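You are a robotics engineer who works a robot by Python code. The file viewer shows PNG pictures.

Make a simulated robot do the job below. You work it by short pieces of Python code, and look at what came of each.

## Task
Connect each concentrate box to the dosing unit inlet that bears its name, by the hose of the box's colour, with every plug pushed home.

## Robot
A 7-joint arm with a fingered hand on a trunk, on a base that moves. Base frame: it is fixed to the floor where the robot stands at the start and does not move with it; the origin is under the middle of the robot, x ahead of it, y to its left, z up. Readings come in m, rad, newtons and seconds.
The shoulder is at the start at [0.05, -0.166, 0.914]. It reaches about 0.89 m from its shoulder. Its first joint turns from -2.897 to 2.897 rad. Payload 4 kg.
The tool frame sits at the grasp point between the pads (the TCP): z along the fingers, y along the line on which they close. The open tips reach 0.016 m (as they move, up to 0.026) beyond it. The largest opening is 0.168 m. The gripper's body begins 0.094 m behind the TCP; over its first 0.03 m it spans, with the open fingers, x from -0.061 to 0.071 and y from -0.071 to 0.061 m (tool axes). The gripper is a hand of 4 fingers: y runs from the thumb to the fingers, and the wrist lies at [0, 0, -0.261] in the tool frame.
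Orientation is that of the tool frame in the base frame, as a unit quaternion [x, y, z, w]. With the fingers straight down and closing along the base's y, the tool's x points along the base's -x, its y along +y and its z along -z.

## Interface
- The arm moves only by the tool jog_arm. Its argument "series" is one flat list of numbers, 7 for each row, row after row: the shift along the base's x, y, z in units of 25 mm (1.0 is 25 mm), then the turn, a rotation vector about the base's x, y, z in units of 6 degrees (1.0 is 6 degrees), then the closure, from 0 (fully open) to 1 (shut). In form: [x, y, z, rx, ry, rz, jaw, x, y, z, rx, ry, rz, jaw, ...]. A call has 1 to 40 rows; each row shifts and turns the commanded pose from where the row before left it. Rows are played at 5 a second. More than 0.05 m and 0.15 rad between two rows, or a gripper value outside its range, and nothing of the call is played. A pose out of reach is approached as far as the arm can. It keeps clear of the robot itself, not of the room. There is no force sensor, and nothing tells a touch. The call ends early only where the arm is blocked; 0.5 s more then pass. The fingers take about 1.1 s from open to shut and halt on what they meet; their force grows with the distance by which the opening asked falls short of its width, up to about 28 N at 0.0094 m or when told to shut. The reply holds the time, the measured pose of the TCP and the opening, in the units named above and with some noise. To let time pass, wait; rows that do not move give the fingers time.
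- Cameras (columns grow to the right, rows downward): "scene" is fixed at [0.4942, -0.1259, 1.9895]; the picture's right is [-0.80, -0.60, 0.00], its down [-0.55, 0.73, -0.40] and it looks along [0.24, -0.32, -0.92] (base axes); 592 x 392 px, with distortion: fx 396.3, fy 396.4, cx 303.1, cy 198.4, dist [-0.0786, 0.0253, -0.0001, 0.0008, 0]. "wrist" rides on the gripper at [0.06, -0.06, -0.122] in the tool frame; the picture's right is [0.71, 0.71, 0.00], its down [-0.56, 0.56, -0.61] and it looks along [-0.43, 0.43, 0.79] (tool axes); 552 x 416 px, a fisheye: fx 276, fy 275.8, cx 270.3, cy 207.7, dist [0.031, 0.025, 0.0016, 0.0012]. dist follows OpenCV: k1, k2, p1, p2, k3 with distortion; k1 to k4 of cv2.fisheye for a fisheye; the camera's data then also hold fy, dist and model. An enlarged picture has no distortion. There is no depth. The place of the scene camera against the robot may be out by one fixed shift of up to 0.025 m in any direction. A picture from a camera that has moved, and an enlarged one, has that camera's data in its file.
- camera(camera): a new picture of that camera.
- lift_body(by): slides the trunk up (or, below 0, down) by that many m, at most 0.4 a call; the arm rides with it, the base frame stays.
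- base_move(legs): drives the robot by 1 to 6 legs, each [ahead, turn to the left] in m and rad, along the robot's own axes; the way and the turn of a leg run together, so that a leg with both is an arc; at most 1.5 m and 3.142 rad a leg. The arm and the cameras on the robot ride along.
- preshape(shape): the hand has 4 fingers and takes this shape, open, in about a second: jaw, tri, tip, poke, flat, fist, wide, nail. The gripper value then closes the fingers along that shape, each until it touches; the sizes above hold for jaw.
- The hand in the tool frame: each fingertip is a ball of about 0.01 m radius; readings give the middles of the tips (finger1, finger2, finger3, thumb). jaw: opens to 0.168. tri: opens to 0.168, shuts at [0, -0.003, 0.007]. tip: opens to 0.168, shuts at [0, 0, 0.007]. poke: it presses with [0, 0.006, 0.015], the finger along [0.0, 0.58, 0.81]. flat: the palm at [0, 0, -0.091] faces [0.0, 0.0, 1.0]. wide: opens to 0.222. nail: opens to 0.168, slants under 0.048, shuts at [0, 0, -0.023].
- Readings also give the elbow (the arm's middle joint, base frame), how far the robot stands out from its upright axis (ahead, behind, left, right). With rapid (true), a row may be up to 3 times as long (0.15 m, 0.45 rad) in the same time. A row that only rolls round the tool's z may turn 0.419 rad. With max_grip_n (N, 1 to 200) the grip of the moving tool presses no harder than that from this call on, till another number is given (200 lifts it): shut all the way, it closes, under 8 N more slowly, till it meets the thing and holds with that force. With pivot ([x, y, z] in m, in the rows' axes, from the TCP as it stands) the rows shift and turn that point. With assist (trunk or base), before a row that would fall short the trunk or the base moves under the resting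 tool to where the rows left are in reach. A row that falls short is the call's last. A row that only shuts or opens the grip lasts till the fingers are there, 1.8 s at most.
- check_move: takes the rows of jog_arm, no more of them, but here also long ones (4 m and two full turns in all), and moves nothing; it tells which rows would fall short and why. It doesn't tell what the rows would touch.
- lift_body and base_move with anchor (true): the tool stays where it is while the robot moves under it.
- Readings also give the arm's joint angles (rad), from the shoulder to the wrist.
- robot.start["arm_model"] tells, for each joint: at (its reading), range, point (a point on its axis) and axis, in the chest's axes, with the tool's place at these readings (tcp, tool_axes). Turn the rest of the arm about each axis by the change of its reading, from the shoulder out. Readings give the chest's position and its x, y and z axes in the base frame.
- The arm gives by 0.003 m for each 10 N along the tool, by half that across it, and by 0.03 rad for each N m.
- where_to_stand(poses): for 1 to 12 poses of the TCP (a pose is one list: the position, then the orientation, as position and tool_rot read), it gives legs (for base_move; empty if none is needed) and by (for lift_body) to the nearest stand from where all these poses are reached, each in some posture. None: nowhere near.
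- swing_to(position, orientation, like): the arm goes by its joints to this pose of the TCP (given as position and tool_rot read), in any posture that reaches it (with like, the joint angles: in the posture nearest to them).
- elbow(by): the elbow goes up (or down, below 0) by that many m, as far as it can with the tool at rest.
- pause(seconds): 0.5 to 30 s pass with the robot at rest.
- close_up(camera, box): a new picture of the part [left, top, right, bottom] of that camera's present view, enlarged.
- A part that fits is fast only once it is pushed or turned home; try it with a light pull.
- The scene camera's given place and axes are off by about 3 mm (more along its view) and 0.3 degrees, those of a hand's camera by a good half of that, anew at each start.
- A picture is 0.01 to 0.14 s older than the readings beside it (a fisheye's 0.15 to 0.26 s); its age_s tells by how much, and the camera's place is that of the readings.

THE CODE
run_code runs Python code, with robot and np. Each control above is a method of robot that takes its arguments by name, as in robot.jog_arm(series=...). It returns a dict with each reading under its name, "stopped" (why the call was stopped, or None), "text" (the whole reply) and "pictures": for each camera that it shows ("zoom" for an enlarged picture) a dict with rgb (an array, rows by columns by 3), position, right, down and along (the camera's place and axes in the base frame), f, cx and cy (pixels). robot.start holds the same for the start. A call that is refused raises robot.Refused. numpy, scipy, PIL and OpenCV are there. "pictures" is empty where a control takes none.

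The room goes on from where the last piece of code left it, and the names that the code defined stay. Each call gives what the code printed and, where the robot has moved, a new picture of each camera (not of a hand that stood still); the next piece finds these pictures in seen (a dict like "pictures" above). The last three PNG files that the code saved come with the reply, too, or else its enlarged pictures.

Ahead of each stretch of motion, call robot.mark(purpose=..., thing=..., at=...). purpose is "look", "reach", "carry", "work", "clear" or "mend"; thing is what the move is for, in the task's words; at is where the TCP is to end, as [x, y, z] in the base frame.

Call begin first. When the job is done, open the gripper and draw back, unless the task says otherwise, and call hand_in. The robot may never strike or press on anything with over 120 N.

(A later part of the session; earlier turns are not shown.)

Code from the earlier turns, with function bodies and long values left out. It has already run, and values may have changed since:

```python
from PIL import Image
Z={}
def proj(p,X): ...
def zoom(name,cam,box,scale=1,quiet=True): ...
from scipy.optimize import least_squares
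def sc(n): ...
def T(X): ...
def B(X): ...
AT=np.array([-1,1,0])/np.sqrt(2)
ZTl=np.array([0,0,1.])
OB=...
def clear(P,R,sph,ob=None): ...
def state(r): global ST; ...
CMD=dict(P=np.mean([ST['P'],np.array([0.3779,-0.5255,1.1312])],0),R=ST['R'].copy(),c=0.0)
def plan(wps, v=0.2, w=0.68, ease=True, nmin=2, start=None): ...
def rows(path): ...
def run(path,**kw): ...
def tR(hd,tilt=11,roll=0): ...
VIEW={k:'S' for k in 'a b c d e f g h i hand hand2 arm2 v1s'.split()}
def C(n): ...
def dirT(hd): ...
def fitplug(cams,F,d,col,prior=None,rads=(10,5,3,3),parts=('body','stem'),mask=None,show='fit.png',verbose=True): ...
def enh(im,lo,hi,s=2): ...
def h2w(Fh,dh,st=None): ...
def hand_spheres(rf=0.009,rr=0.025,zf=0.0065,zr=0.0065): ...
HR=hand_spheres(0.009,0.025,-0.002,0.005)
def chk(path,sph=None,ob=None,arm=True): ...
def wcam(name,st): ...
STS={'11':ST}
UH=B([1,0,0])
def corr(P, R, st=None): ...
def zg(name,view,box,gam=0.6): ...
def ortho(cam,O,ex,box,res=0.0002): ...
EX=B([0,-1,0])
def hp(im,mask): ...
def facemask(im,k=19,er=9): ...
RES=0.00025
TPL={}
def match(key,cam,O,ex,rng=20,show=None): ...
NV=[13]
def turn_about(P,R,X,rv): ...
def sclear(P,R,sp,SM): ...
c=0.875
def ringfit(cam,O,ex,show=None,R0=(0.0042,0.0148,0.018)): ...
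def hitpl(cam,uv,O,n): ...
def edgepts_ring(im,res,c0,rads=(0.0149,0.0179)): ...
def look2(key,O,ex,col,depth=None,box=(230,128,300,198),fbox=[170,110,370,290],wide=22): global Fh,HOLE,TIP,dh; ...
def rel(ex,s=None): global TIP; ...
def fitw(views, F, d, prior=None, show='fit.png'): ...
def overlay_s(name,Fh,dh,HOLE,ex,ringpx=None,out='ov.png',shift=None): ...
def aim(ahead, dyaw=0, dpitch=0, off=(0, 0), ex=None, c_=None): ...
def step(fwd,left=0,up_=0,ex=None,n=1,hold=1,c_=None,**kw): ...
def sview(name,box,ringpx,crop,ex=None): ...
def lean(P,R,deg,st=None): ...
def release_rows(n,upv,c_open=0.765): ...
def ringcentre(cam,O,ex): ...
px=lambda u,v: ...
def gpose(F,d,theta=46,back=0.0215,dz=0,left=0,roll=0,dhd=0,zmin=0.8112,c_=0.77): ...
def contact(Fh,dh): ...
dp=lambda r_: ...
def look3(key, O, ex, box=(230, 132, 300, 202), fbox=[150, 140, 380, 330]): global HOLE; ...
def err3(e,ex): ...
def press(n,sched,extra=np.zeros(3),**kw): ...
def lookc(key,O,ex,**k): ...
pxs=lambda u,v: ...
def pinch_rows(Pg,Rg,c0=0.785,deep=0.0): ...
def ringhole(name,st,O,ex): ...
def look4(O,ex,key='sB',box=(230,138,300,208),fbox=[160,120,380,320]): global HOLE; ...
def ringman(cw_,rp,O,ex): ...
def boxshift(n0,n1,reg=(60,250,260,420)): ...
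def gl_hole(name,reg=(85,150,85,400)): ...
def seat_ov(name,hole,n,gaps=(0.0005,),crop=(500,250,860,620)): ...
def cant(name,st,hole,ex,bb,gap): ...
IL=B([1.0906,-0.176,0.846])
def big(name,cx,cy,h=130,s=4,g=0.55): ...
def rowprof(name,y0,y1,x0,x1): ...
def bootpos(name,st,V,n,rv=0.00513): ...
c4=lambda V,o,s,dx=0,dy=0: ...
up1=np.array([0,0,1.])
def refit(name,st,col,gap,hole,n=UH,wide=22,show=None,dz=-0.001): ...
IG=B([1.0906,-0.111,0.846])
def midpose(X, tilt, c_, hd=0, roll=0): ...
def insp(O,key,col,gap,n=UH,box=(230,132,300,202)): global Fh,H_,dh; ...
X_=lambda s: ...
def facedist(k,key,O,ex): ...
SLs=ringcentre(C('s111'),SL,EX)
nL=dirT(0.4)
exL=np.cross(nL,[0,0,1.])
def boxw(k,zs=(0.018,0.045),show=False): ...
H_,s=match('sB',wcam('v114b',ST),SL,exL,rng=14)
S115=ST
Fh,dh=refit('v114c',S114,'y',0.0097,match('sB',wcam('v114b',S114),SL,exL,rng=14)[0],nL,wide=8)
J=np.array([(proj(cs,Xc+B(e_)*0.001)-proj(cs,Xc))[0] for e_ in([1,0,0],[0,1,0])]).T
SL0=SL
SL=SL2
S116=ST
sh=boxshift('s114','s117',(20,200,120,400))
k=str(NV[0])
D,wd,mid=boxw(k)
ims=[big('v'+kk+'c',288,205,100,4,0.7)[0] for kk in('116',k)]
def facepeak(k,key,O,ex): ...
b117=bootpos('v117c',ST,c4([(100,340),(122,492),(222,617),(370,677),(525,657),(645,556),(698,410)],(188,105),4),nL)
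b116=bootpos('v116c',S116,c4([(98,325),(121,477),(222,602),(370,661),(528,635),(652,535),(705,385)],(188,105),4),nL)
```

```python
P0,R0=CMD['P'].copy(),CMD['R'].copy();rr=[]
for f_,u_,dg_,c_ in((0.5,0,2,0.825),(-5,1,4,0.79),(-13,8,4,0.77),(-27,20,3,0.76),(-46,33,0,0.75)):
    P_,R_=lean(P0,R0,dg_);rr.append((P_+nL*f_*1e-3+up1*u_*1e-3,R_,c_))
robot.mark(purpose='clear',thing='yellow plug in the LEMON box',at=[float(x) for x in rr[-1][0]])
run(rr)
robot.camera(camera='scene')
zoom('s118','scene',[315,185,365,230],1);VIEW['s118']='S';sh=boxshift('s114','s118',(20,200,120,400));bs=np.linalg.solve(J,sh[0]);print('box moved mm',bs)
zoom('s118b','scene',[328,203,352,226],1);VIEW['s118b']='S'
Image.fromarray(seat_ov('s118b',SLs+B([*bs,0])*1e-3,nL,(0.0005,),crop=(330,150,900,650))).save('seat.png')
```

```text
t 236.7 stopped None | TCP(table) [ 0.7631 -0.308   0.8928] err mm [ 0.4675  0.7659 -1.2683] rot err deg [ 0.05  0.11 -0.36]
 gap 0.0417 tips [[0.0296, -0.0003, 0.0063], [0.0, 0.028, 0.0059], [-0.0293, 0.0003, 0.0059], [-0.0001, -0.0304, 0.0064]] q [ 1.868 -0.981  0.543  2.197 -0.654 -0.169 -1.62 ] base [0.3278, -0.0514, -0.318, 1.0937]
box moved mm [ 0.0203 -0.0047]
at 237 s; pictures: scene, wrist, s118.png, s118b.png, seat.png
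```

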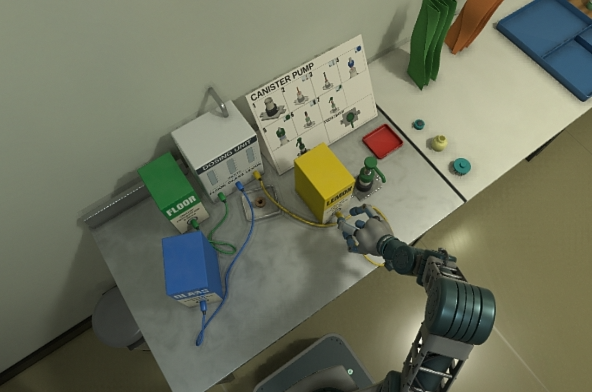

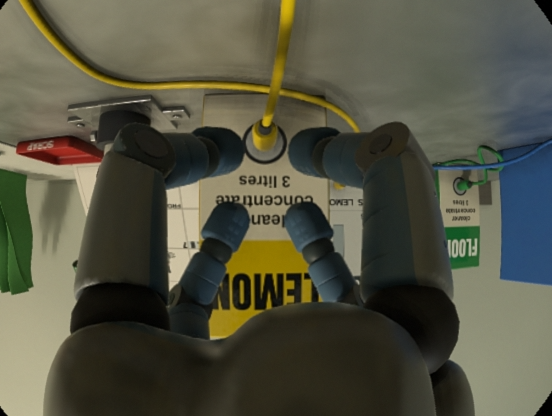

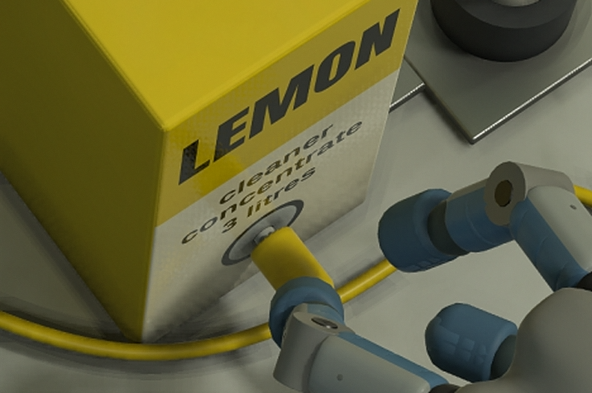

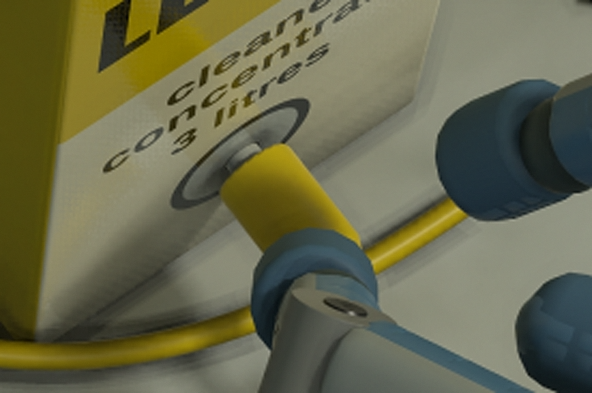

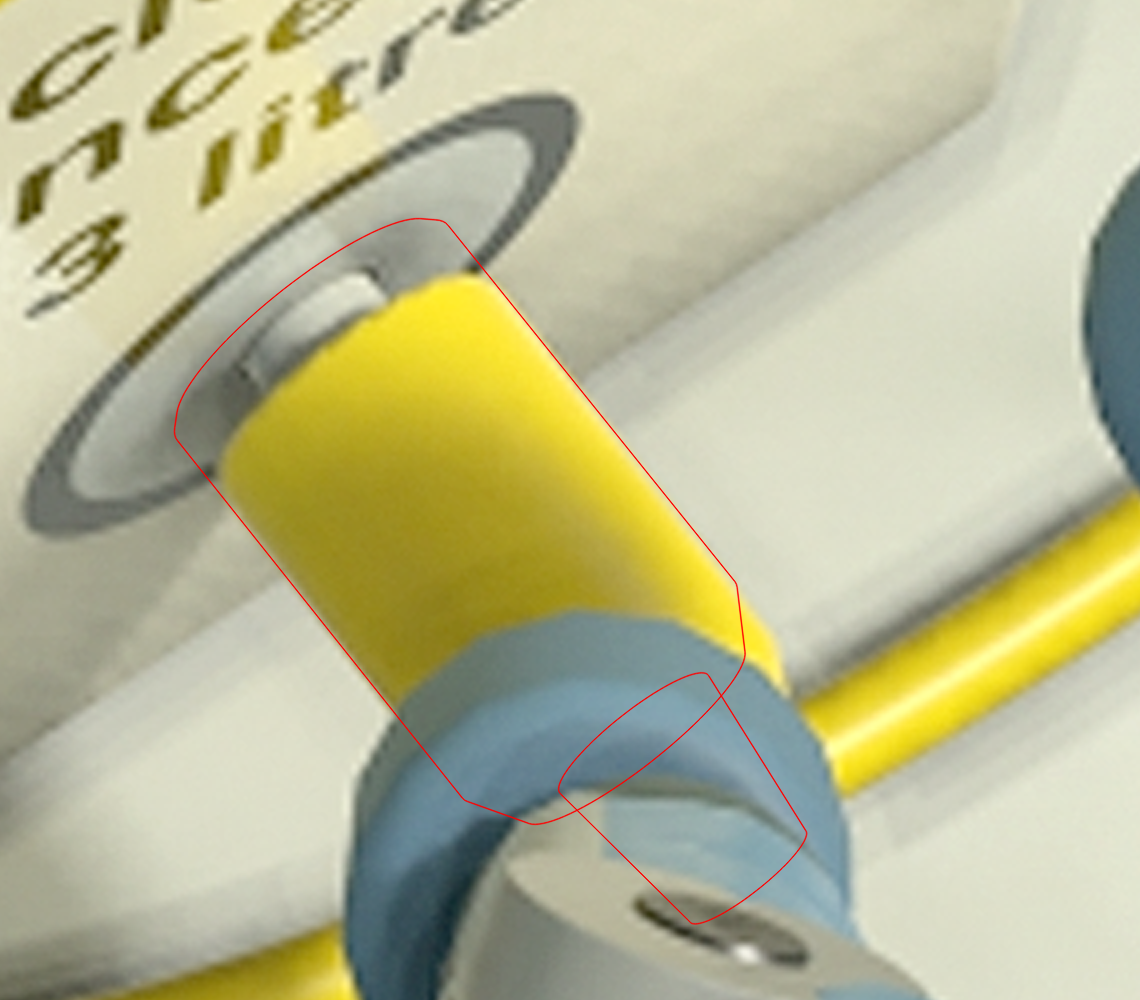

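```python
cs=C('s118b')
Fy,dy=fitplug([cs],SLs-nL*0.004,nL,'y',lambda F,d:list(np.cross(F+d*0.004-SLs,nL)/0.0002)+[(d[2])/0.02],rads=(6,4,3),parts=('body',),show=None);print('gap',(SLs-Fy)@nL*1e3)
k=insp(SL,'sB','y',0.0042,nL,box=(230,100,300,170));print(facepeak(k,'sB',SL,exL))
D,wd,mid=boxw(k);print(D,wd)
Fw,dw=h2w(Fh,dh);print(T(Fw),T(Fw-dw*0.0255))
cmd115=S115['P']-B([-1.4022,-1.2992,-0.8683])*1e-3;print('pinch in 115, commanded',T(cmd115+S115['R']@(-AT*0.0152+ZTl*0.005)),'measured',T(S115['P']+S115['R']@(-AT*0.0152+ZTl*0.005)))
for th in(58,60,62):
    P_,R_=midpose(Fw-dw*0.0258,th,0.785,hd=0.4);r_=0.094-0.084*0.785
    print(th,T(P_).round(4),{k:round(v*1e3,1) for k,v in clear(P_,R_,hand_spheres(r_,r_)).items() if v<0.04})
print(T(OB['lemon']['c'])[0]-OB['lemon']['h'][0])
```

```text
plug front [ 0.8257 -0.3089  0.8453] heading -0.7 pitch 0.3 rms 0.47 49
gap 4.284783638353501
118 hole [ 0.8299 -0.3087  0.8447] 0.97
v118c front [  4.7  -2.2 -79.1] tip [ 13.9  -2.6 -89.6] yaw -2.5 pitch -48.9 rms 0.43 [33, 29]
   gap 4.0 | axis at face: left 0.39 up -0.25 | rear left 0.60 up -0.33 | yaw -0.4 pitch 0.1
along -72.5 perp [21.8 20.8 18.2]
along -45.8 perp [45.2 20.7 38.7]
along -43.9 perp [ 45.1 -19.6  40.1]
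along -71.3 perp [ 20.8 -21.4  18.9]
0.4
0.21410551132157085 0.10239747368292361
[ 0.826  -0.3083  0.8445] [ 0.8005 -0.3083  0.8444]
pinch in 115, commanded [ 0.8045 -0.3087  0.8463] measured [ 0.8031 -0.31    0.8454]
58 [ 0.8049 -0.3082  0.8649] {'lemon': -0.1, 'table': 33.6, 'pump': 36.4}
60 [ 0.8042 -0.3083  0.865 ] {'lemon': 1.1, 'table': 33.6, 'pump': 36.4}
62 [ 0.8035 -0.3083  0.8651] {'lemon': 2.3, 'table': 29.5, 'pump': 36.4}
0.831
at 237 s; pictures: fit.png
```

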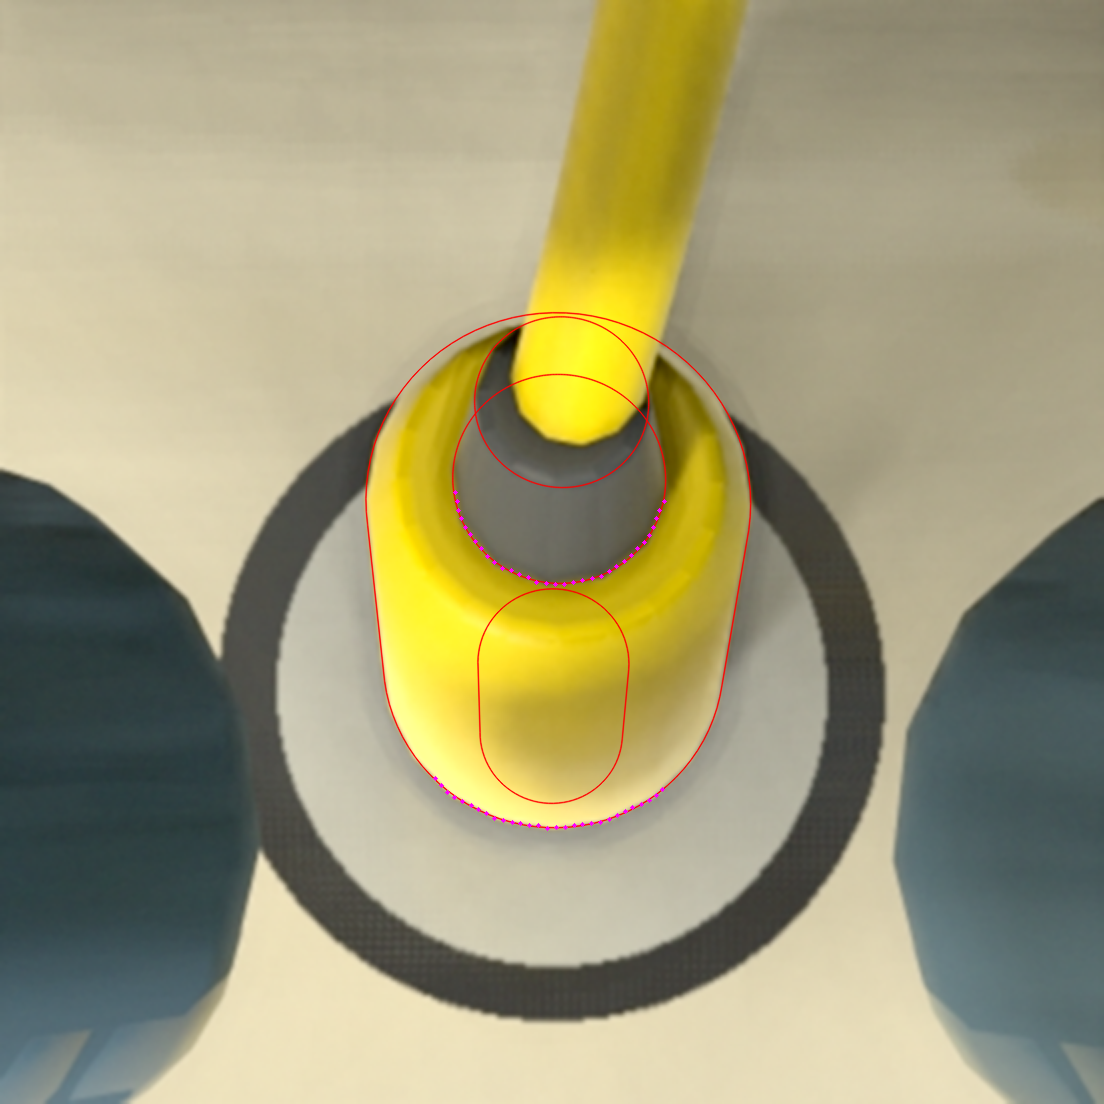

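```python
OB['lemon']['c']=OB['lemon']['c']-UH*0.001
Xc=B([0.8004,-0.3089,0.846]);th=61
A0=midpose(Xc-nL*0.003,th,0.77,hd=0.2)
pa=plan([(A0[0]-nL*0.016+[0,0,0.007],tR(0.2,58),0.75),(*A0,0.77)],v=0.06,w=0.35)
chk(pa)
print(robot.check_move(series=rows(pa+[(A0[0]+nL*0.02,A0[1],0.77)]))['text'][:80])
robot.mark(purpose='mend',thing='yellow plug not home in the LEMON box',at=[float(x) for x in A0[0]])
run(pa+[pa[-1]]*2)
robot.camera(camera='wrist')
k=insp(SL,'sB','y',0.0043,nL,box=(230,124,300,194));print(facepeak(k,'sB',SL,exL))
Fw,dw=h2w(Fh,dh);print(T(Fw),T(Fw-dw*0.025))
```

```text
6 rows; hand {'lemon': 0.0027, 'table': 0.0344, 'pump': 0.0349} arm {} [ 1.89 -1.    0.84  2.09 -0.86 -0.45 -1.8 ]
every row is in reach

every row is in reach
fingertips at the last pose, as now bent (base frame): [[0
t 238.3 stopped None | TCP(table) [ 0.8016 -0.3101  0.8679] err mm [ 0.1186 -1.221   0.4704] rot err deg [-0.25 -0.13 -0.05]
 gap 0.0402 tips [[0.0293, 0.0001, 0.0062], [-0.0006, 0.0281, 0.0056], [-0.0296, 0.0001, 0.0073], [0.0, -0.0292, 0.0068]] q [ 1.887 -1.     0.845  2.087 -0.857 -0.456 -1.798] base [0.3278, -0.0514, -0.318, 1.0937]
119 hole [ 0.8299 -0.3097  0.8472] 0.97
v119c front [-11.8   4.2 -33.3] tip [ -7.5   5.9 -46.5] yaw 21.3 pitch -70.7 rms 1.23 [33, 3]
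   gap 4.8 | axis at face: left 4.35 up -6.62 | rear left 0.56 up -0.45 | yaw 6.6 pitch -10.8
along -26.3 perp [-0.7 19.7  2.3]
along -14.4 perp [36.5 17.  14.1]
along -17.5 perp [ 38.2 -23.    9.5]
along -30.7 perp [  0.6 -21.2  -2.5]
-0.7
[ 0.8251 -0.306   0.8415] [ 0.8007 -0.309   0.8461]
at 238 s; pictures: scene, wrist, fit.png
```

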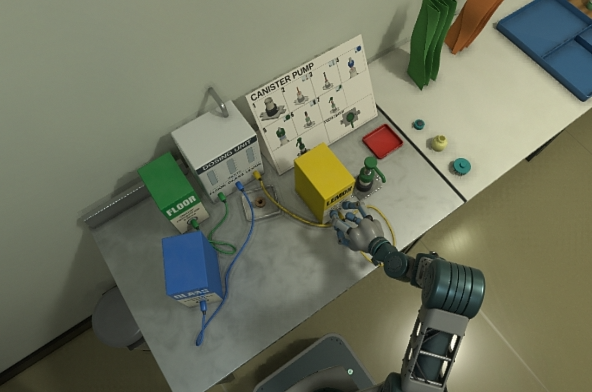

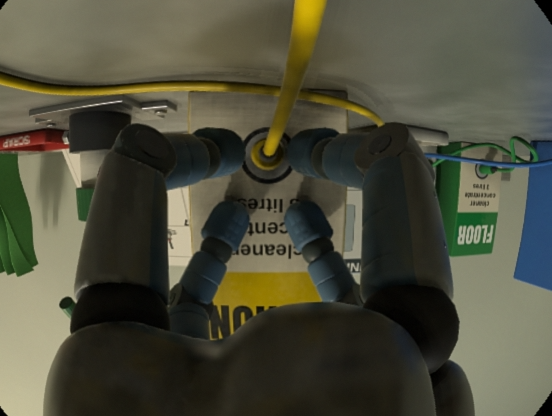

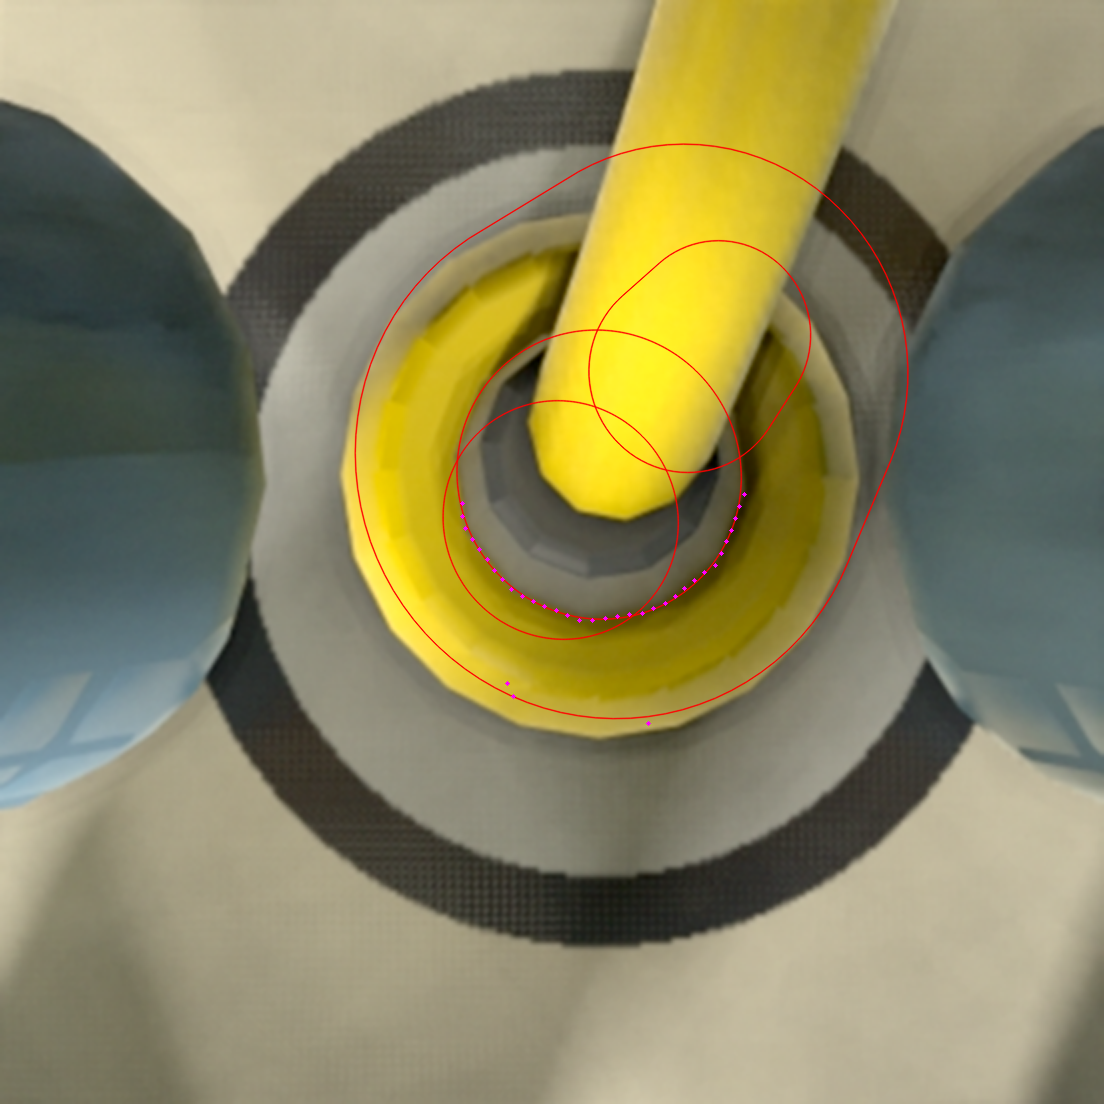

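```python
Hr=ringhole('v119c',ST,H_,exL);print(T(Hr),T(H_))
cw=wcam('v119c',ST);print('cam',T(cw['position']))
def rearoff(name,st,H,pts2,rad,along):
    cw=wcam(name,st);O=H-nL*along
    X=np.array([hitpl(cw,px(*q),O,nL)-O for q in pts2]);Y=np.c_[-X@exL,X[:,2]]
    o=least_squares(lambda x:(np.linalg.norm(Y-x[:2],axis=1)-x[2])*1e3,[0,0,rad],x_scale=1e-3);print('rear left %.2f up %.2f radius %.2f'%tuple(o.x*1e3));return o.x
x=rearoff('v119c',ST,Hr,[(342,474),(354,554),(391,627),(447,685),(519,724),(598,738),(679,726),(751,690),(809,632),(846,560),(858,480),(846,399),(810,325),(521,227),(448,265),(392,321),(354,394)],0.009,0.0293)
Xm=Hr-nL*0.0293-exL*x[0]*0.9+np.array([0,0,x[1]*0.9-0.0003]);print(T(Xm))
pa=[(*corr(*midpose(Xm-nL*b_,th,c_,hd=0.2)),c_) for b_,c_ in((0.001,0.785),(0,0.805),(0,0.83),(0,0.875),(0,0.875),(0,0.875))]
print([T(p[0]).round(4) for p in pa])
run(pa,max_grip_n=25)
robot.camera(camera='wrist')
STS['120']=ST;zg('v120c','120',[230,128,300,198]);Z['v120b']=robot.close_up(camera='wrist',box=[150,140,380,330])['pictures']['zoom'];VIEW['v120b']='120'
print(T(match('sB',wcam('v120b',ST),SL,exL,rng=14)[0]));D,wd,mid=boxw('120');print('D/w',D/wd,D/wd*0.1027)
zoom('s120b','scene',[328,203,352,226],1);VIEW['s120b']='S'
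Image.fromarray(seat_ov('s120b',SLs,nL,(0.0005,0.0043),crop=(330,150,900,650))).save('seat.png')
```

```text
ring pts 118 [297.4 300.6] rms 1.11 [  34.   39.   44.   48.   53.   57.   62.   66.   93.  129.  141. -152. -147. -142. -138. -134. -129. -124. -120. -115. -111. -106. -102.  -98.  -93.  -88.  -84.  -80.  -75.  -70.  -66.  -62.  -57.  -52.  -48.  -44.
  -39.  -35.  -30.  -26.]
[ 0.8299 -0.3094  0.8471] [ 0.8299 -0.3097  0.8472]
cam [ 0.6542 -0.3086  0.8525]
rear left 0.35 up -0.41 radius 8.99
[ 0.8006 -0.3093  0.8464]
[array([ 0.8032, -0.3081,  0.8666]), array([ 0.8037, -0.3081,  0.8655]), array([ 0.8035, -0.3081,  0.8639]), array([ 0.8035, -0.3081,  0.8617]), array([ 0.8035, -0.3081,  0.8617]), array([ 0.8035, -0.3081,  0.8617])]
t 240.0 stopped None | TCP(table) [ 0.8029 -0.3096  0.8622] err mm [-0.5923 -1.4933  0.5298] rot err deg [-0.14  0.19 -0.06]
 gap 0.0303 tips [[0.0196, -0.0002, 0.0052], [0.0003, 0.0089, 0.0012], [-0.0102, -0.0002, 0.0018], [-0.0001, -0.0224, 0.0049]] q [ 1.876 -0.997  0.86   2.08  -0.852 -0.461 -1.792] base [0.3278, -0.0514, -0.318, 1.0937]
[ 0.8299 -0.3107  0.8474]
D/w 1.6895568464324577 0.1735174881286134
at 240 s; pictures: scene, wrist, v120c.png, s120b.png, seat.png
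```

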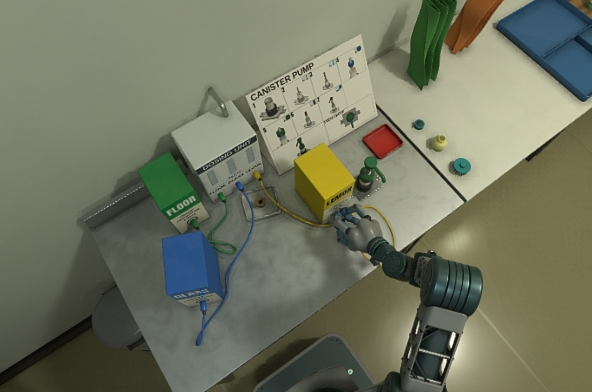

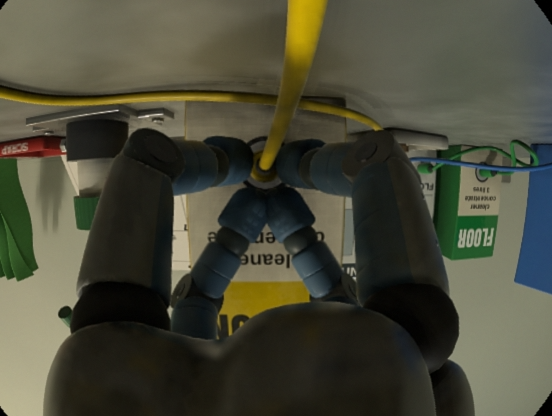

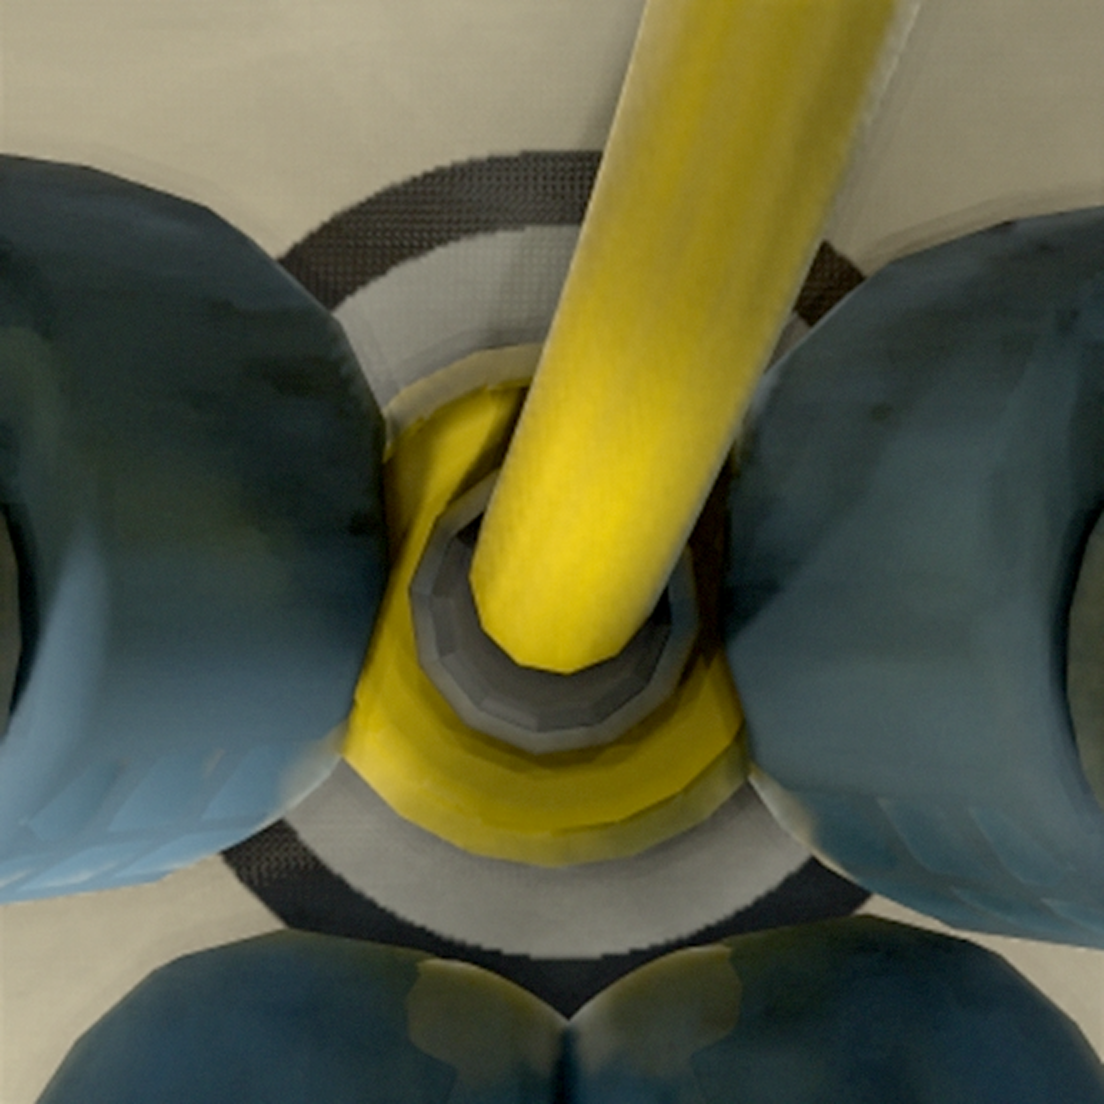

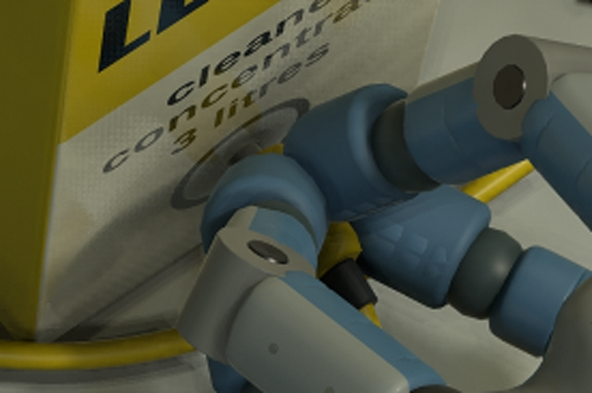

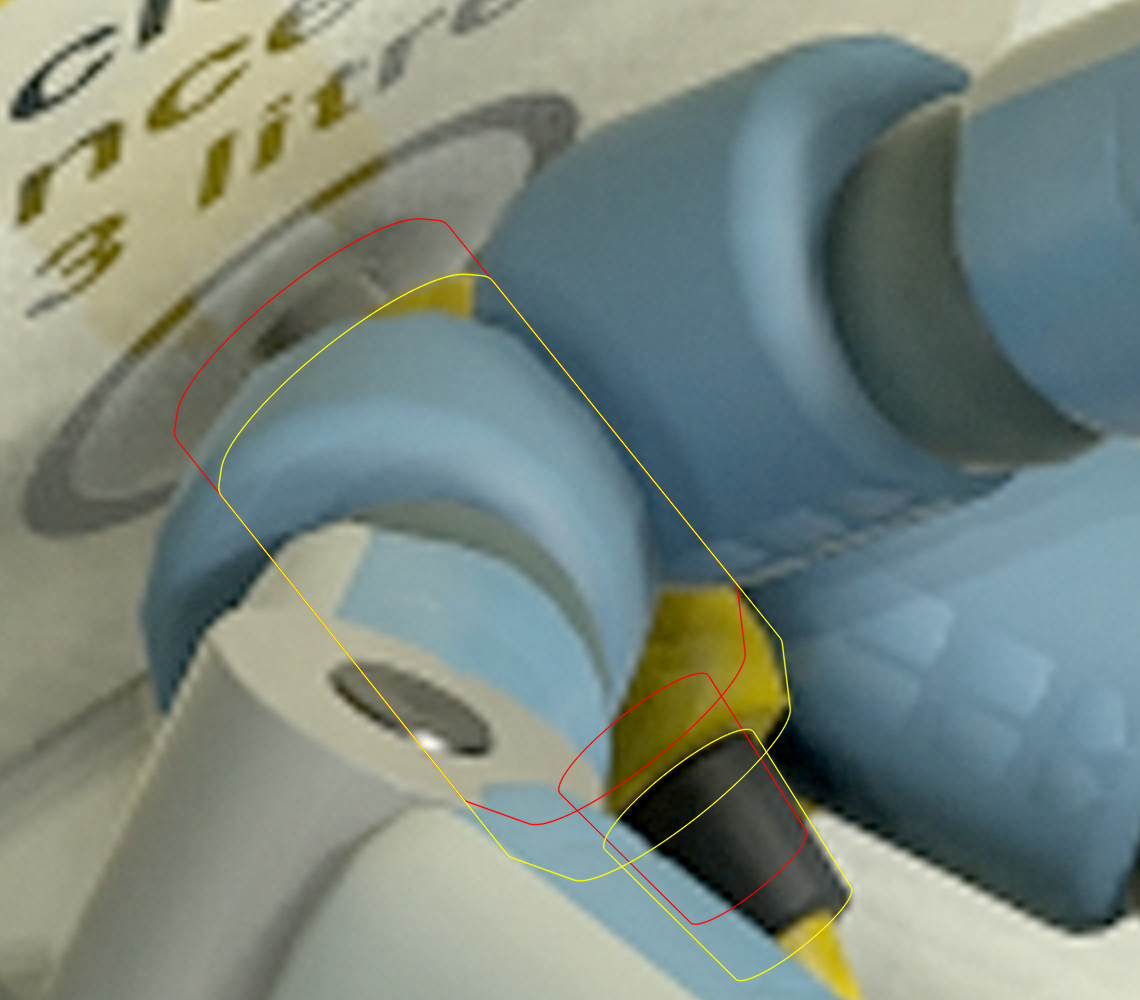

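```python
H0=match('sB',wcam('v120b',ST),SL,exL,rng=14)[0]
Hr=ringhole('v120c',ST,H0,exL);print(T(Hr),T(H0))
x=rearoff('v120c',ST,Hr,[(345,757),(400,816),(470,853),(556,867),(635,857),(708,822),(748,788),(478,353),(405,393),(540,343)],0.009,0.0293)
x2=rearoff('v120c',ST,Hr,[(410,596),(422,662),(472,728),(543,754),(622,741),(678,692),(699,622),(436,520)],0.005,0.0323)
print(T(wcam('v120c',ST)['position']),(ST['P']+ST['tips']@ST['R'].T)[[0,3]].mean(0)[2]-Hr[2])
```

```text
ring pts 30 [298.6 305.7] rms 1.12 [ 53.  57.  61.  66.  70.  75.  91. 129. -45. -40.]
[ 0.8299 -0.3106  0.8468] [ 0.8299 -0.3107  0.8474]
rear left 0.64 up 0.74 radius 9.08
rear left 0.63 up 0.75 radius 4.99
[ 0.6554 -0.3081  0.848 ] -9.168270337112094e-05
at 240 s; pictures: none, as the robot has not moved
```

```python
S120=ST
Xp=CMD['P']+CMD['R']@(-AT*0.0152+ZTl*0.005)
P1,R1=turn_about(CMD['P'],CMD['R'],Xp,np.radians(0.8)*up1+np.radians(1.5)*exL);P1=P1+exL*0.0005-up1*0.0008
print(np.degrees(np.arcsin((R1@ZTl)[2])),np.degrees(np.arcsin((CMD['R']@ZTl)[2])))
robot.mark(purpose='work',thing='push the yellow plug home in the LEMON box',at=[float(x) for x in ST['P']+nL*0.005])
run([(P1,R1,c),(P1+nL*0.001,R1,c),(P1+nL*0.014,R1,c),(P1+nL*0.014,R1,c),(P1+nL*0.014,R1,c)])
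print('adv',(ST['P']-S120['P'])@nL*1e3)
robot.camera(camera='scene')
zoom('s121','scene',[315,185,365,230],1);VIEW['s121']='S';sh=boxshift('s114','s121',(20,200,120,400));bs=np.linalg.solve(J,sh[0]);print('box moved mm',bs)
STS['121']=ST;zg('v121c','121',[230,128,300,198])
zoom('s121b','scene',[328,203,352,226],1);VIEW['s121b']='S'
Image.fromarray(seat_ov('s121b',SLs+B([*bs,0])*1e-3,nL,(0.0005,0.0043),crop=(330,150,900,650))).save('seat.png')
```

```text
-27.627441540497347 -29.12739503824914
t 241.2 stopped None | TCP(table) [ 0.8134 -0.3105  0.8605] err mm [-3.6894 -2.0053 -0.4442] rot err deg [-0.16  0.64 -0.33]
 gap 0.0306 tips [[0.0193, 0.0001, 0.0039], [-0.0004, 0.0081, 0.0006], [-0.0095, 0.0003, -0.0001], [0.0002, -0.0224, 0.0035]] q [ 1.862 -0.988  0.894  2.039 -0.869 -0.459 -1.796] base [0.3277, -0.0514, -0.318, 1.0934]
adv 10.487887484855287
Traceback (most recent call last):
  File "code239", line 10, in <module>
    zoom('s121','scene',[315,185,365,230],1);VIEW['s121']='S';sh=boxshift('s114','s121',(20,200,120,400));bs=np.linalg.solve(J,sh[0]);print('box moved mm',bs)
                                                                 ~~~~~~~~^^^^^^^^^^^^^^^^^^^^^^^^^^^^^^^^
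  File "code172", line 5, in boxshift
    return np.array([i+par(*m[j,i-1:i+2])-x0,j+par(*m[j-1:j+2,i])-y0]),m.max()
                                               ~~~^^^^^^^^^^^^^^^
TypeError: boxshift.<locals>.<lambda>() missing 3 required positional arguments: 'a', 'b', and 'c'
at 241 s; pictures: scene, wrist, s121.png
```

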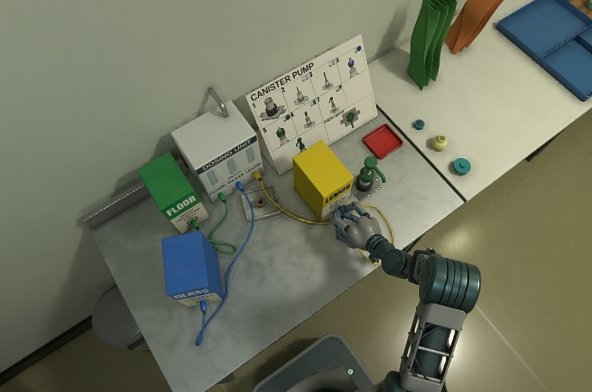

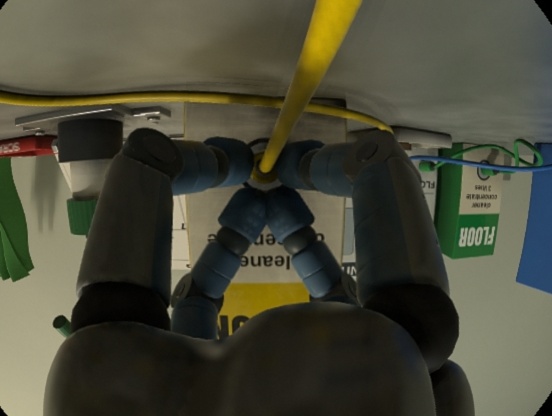

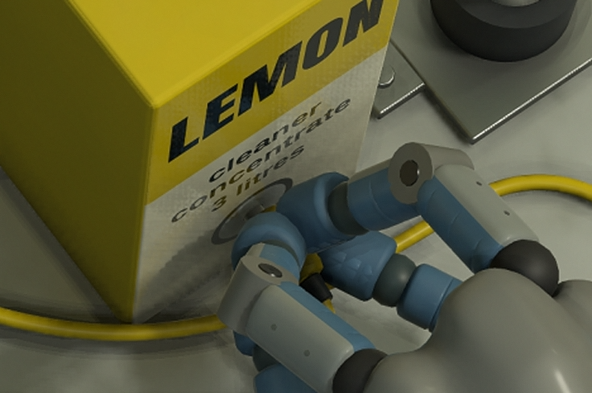

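```python
def bshift(n1):
    sh=boxshift('s114',n1,(90,220,140,380));cs=C(n1);Xc=B([0.83,-0.3,0.955]);J=np.array([(proj(cs,Xc+B(e_)*0.001)-proj(cs,Xc))[0] for e_ in([1,0,0],[0,1,0])]).T
    bs=np.linalg.solve(J,sh[0]);print('box moved mm',bs,sh[1]);return bs
bs=bshift('s121')
STS['121']=ST;zg('v121c','121',[230,128,300,198]);Z['v121b']=robot.close_up(camera='wrist',box=[150,140,380,330])['pictures']['zoom'];VIEW['v121b']='121'
D,wd,mid=boxw('121');print('camera to face',D/wd*0.1027,'was 0.1735')
zoom('s121b','scene',[327,201,351,224],1);VIEW['s121b']='S'
Image.fromarray(seat_ov('s121b',SLs+B([*bs,0])*1e-3,nL,(0.0005,0.0043),crop=(330,150,900,650))).save('seat.png')
```

```text
box moved mm [ 8.4173 -1.7593] 0.88628846
camera to face 0.17248918824884374 was 0.1735
at 241 s; pictures: v121c.png, s121b.png, seat.png
```

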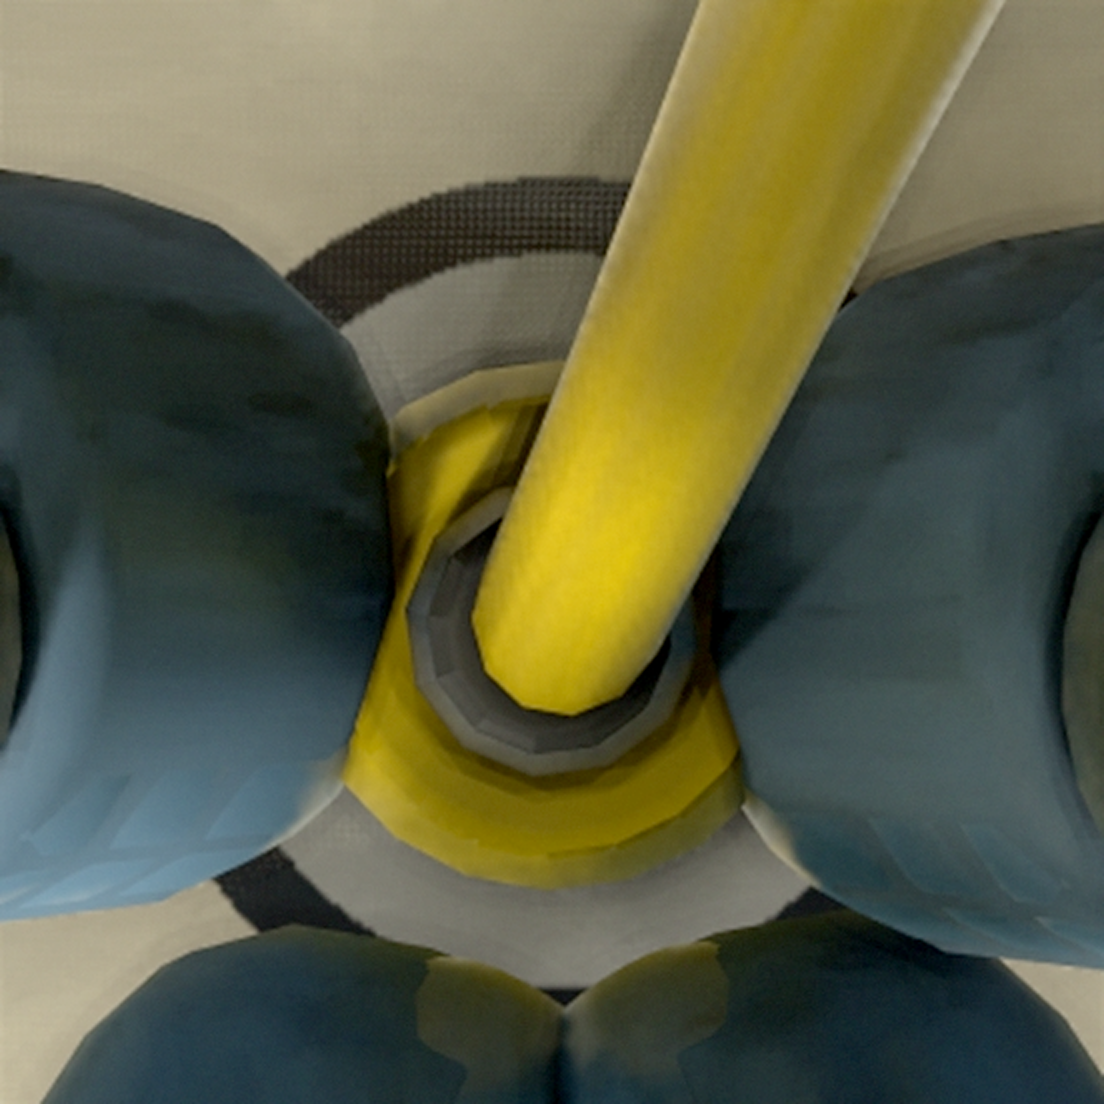

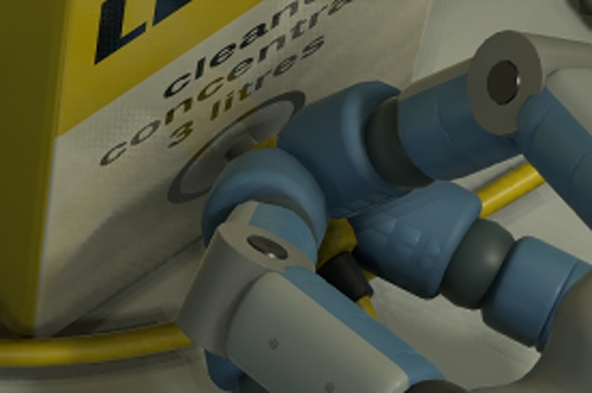

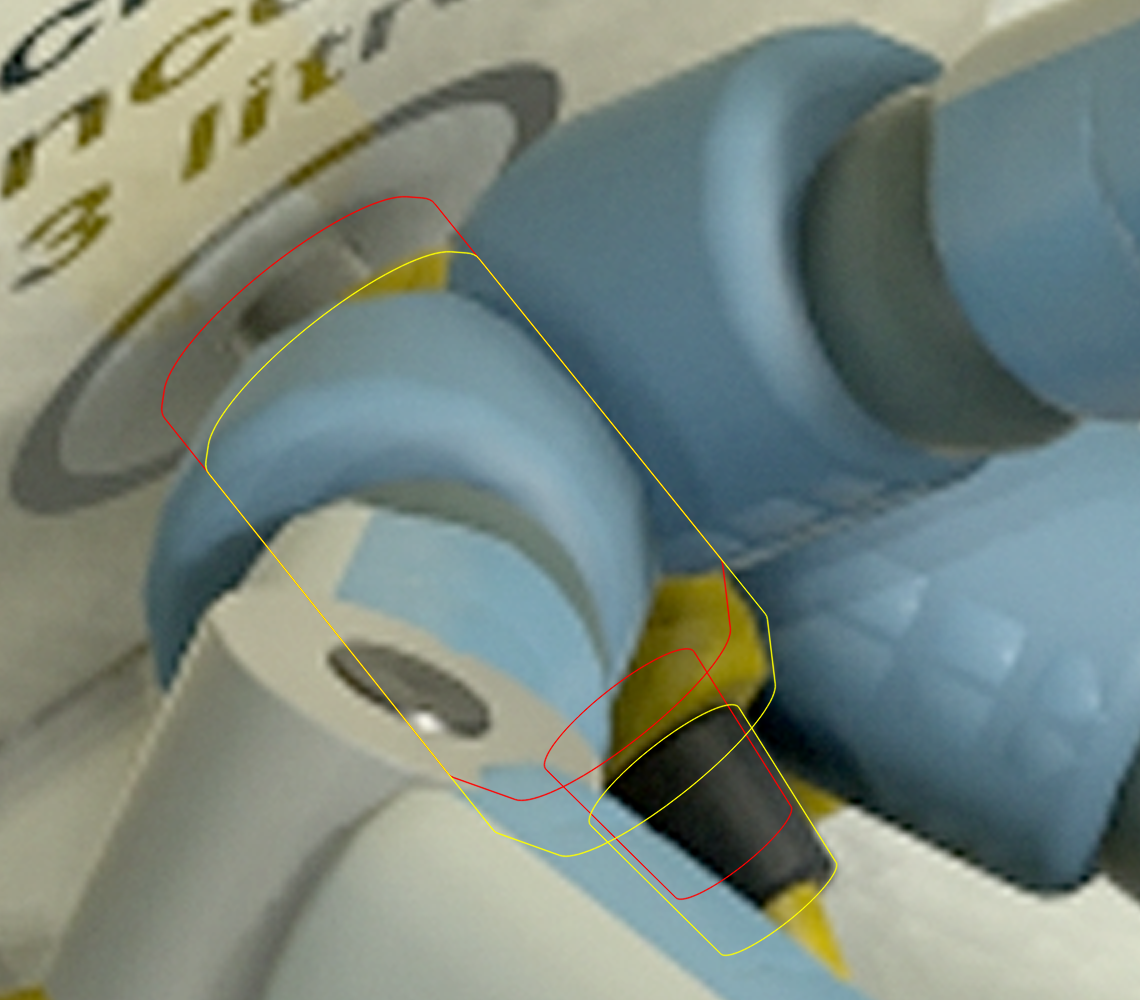

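```python
zoom('s121t','scene',[285,135,365,230],1);VIEW['s121t']='S';ct=C('s121t')
Image.fromarray(enh(255*(ct['rgb']/255.)**0.8,10,230,2)).save('s121t.png')
sh=[boxshift('s114','s121',reg) for reg in((120,200,165,250),(45,115,320,405),(90,170,130,200))];print(sh)
cs=C('s121')
for (s_,_),Xc in zip(sh,(B([0.83,-0.272,0.955]),B([0.83,-0.35,0.955]),B([0.83,-0.258,1.0]))):
    J_=np.array([(proj(cs,Xc+B(e_)*0.001)-proj(cs,Xc))[0] for e_ in([1,0,0],[0,1,0])]).T;print(np.linalg.solve(J_,s_))
SL=SL0+B([*bs,0])*1e-3
H0=match('sB',wcam('v121b',ST),SL,exL,rng=14)[0];print(facepeak('121','sB',SL,exL))
Hr=ringhole('v121c',ST,H0,exL);print(T(Hr),T(H0))
x=rearoff('v121c',ST,Hr,[(346,782),(398,838),(470,876),(553,888),(634,878),(706,843),(742,808),(478,372),(404,408),(558,361)],0.009,0.0293)
print(T(wcam('v121c',ST)['position']))
```

```text
[(array([-11.0935, -22.2878]), np.float32(0.9576972)), (array([-12.3846, -23.4667]), np.float32(0.9024822)), (array([-10.6989, -22.527 ]), np.float32(0.99043185))]
[ 8.3077 -1.7061]
[ 9.0214 -1.8716]
[ 8.0088 -1.784 ]
-2.6
Traceback (most recent call last):
  File "code241", line 10, in <module>
    Hr=ringhole('v121c',ST,H0,exL);print(T(Hr),T(H0))
  File "code166", line 16, in ringhole
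    while v[j]<(b_+mid)/2:j+=1
          ~^^^
IndexError: index 160 is out of bounds for axis 0 with size 160
at 241 s; pictures: s121t.png
```

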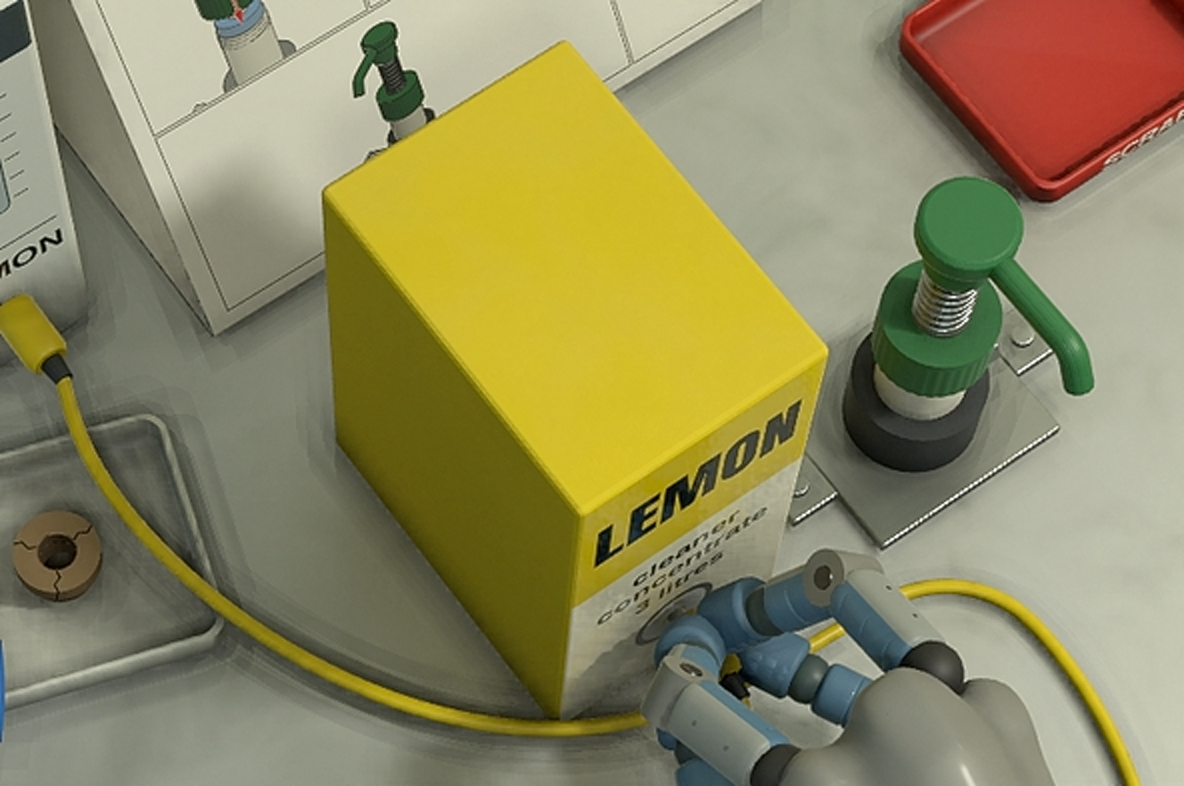

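```python
nL=dirT(0.95);exL=np.cross(nL,[0,0,1.])
SL=SL0+B([0.0086,-0.0018,0])
for kk,rp,bp in(('121',{0.0179:[(288,272),(330,240),(400,203),(470,183),(550,177),(625,182),(216,882),(240,912),(260,934)],0.0149:[(343,323),(400,287),(470,261),(540,252),(605,254),(283,845),(320,893),(370,933),(570,990),(780,915),(808,888)]},[(346,782),(398,838),(470,876),(553,888),(634,878),(706,843),(742,808),(478,372),(404,408),(558,361)]),
               ('120',{0.0179:[(280,258),(340,208),(400,178),(470,157),(540,150),(600,152),(823,242),(863,278),(220,856),(255,897),(285,926),(870,906)],0.0149:[(335,308),(390,265),(450,238),(520,226),(582,226),(283,822),(330,875),(400,925),(480,951),(560,959),(650,946),(740,912),(812,858)]},[(345,757),(400,816),(470,853),(556,867),(635,857),(708,822),(748,788),(478,353),(405,393),(540,343)])):
    cw=wcam('v'+kk+'c',STS[kk]);Hr=ringman(cw,rp,SL if kk=='121' else SL0,exL);print(kk,T(Hr),'cam',T(cw['position']));rearoff('v'+kk+'c',STS[kk],Hr,bp,0.009,0.0293)
print(STS['120']['base'],STS['121']['base'])
```

```text
[ 0.163  -1.7072  0.3779] [-0.02  0.04  0.09  0.04 -0.1  -0.11 -0.07 -0.04 -0.01  0.04  0.07  0.06 -0.02 -0.02 -0.22  0.03  0.1   0.16  0.05 -0.07]
121 [ 0.8368 -0.311   0.8469] cam [ 0.6662 -0.3103  0.8436]
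rear left 0.34 up -0.42 radius 8.88
[ 1.3064 -3.0313  0.5404] [-0.14  0.08  0.09  0.07 -0.01 -0.04 -0.13 -0.16 -0.13 -0.12 -0.08  0.13 -0.08  0.13  0.18  0.06 -0.01 -0.08  0.07  0.21  0.09  0.02 -0.07  0.02  0.01]
120 [ 0.8269 -0.3104  0.847 ] cam [ 0.6554 -0.3081  0.848 ]
rear left 0.76 up 0.54 radius 8.89
[0.3278, -0.0514, -0.318, 1.0937] [0.3277, -0.0514, -0.318, 1.0934]
at 241 s; pictures: none, as the robot has not moved
```

```python
S121=ST
Xp=CMD['P']+CMD['R']@(-AT*0.0152+ZTl*0.005);P0,R0=CMD['P'].copy(),CMD['R'].copy()
def tw(f_,roll,u_=0.6,l_=0.0,pit=-0.5):
    P_,R_=turn_about(P0,R0,Xp,np.radians(pit)*exL);P_,R_=turn_about(P_,R_,Xp,np.radians(roll)*nL)
    return (P_+(nL*f_+up1*u_-exL*l_)*1e-3,R_,c)
pa=[tw(3,0),tw(4.5,6),tw(6,-1),tw(7.5,-6),tw(9,0),tw(9,0),tw(9,0)]
chk(pa,HR)
robot.mark(purpose='work',thing='push the yellow plug home in the LEMON box',at=[float(x) for x in ST['P']+nL*0.006])
run(pa)
print('adv',(ST['P']-S121['P'])@nL*1e3)
robot.camera(camera='scene')
def boxlook(k):
    global bs
    zoom('s'+k,'scene',[315,185,365,230],1);VIEW['s'+k]='S';bs=bshift('s'+k)
    STS[k]=ST;zg('v'+k+'c',k,[230,128,300,198]);Z['v'+k+'b']=robot.close_up(camera='wrist',box=[150,140,380,330])['pictures']['zoom'];VIEW['v'+k+'b']=k
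    Xs=SLs+B([*bs,0])*1e-3;o=np.round((proj(C('s'+k),Xs)[0]-proj(C('s'+k),SLs)[0])/8.7).astype(int)
    zoom('s'+k+'b','scene',[int(328+o[0]),int(203+o[1]),int(352+o[0]),int(226+o[1])],1);VIEW['s'+k+'b']='S'
    Image.fromarray(seat_ov('s'+k+'b',Xs,nL,(0.0005,0.0043),crop=(330,150,900,650))).save('seat.png')
boxlook('122')
```

```text
7 rows; hand {'lemon': -0.0076, 'table': 0.0262, 'pump': 0.0344} arm {} [ 1.84 -0.98  0.89  2.02 -0.86 -0.46 -1.77]
every row is in reach

t 243.1 stopped None | TCP(table) [ 0.8201 -0.3106  0.8612] err mm [-6.154  -2.2869 -0.3207] rot err deg [-0.28  0.46 -0.44]
 gap 0.0311 tips [[0.0193, 0.0001, 0.0039], [-0.0004, 0.0081, 0.0006], [-0.0095, 0.0003, -0.0001], [0.0002, -0.0224, 0.0035]] q [ 1.836 -0.972  0.887  2.035 -0.852 -0.459 -1.775] base [0.3278, -0.0514, -0.318, 1.0934]
adv 6.668736804053155
box moved mm [11.1367 -2.0109] 0.9100766
at 243 s; pictures: scene, wrist, v122c.png, s122b.png, seat.png
```

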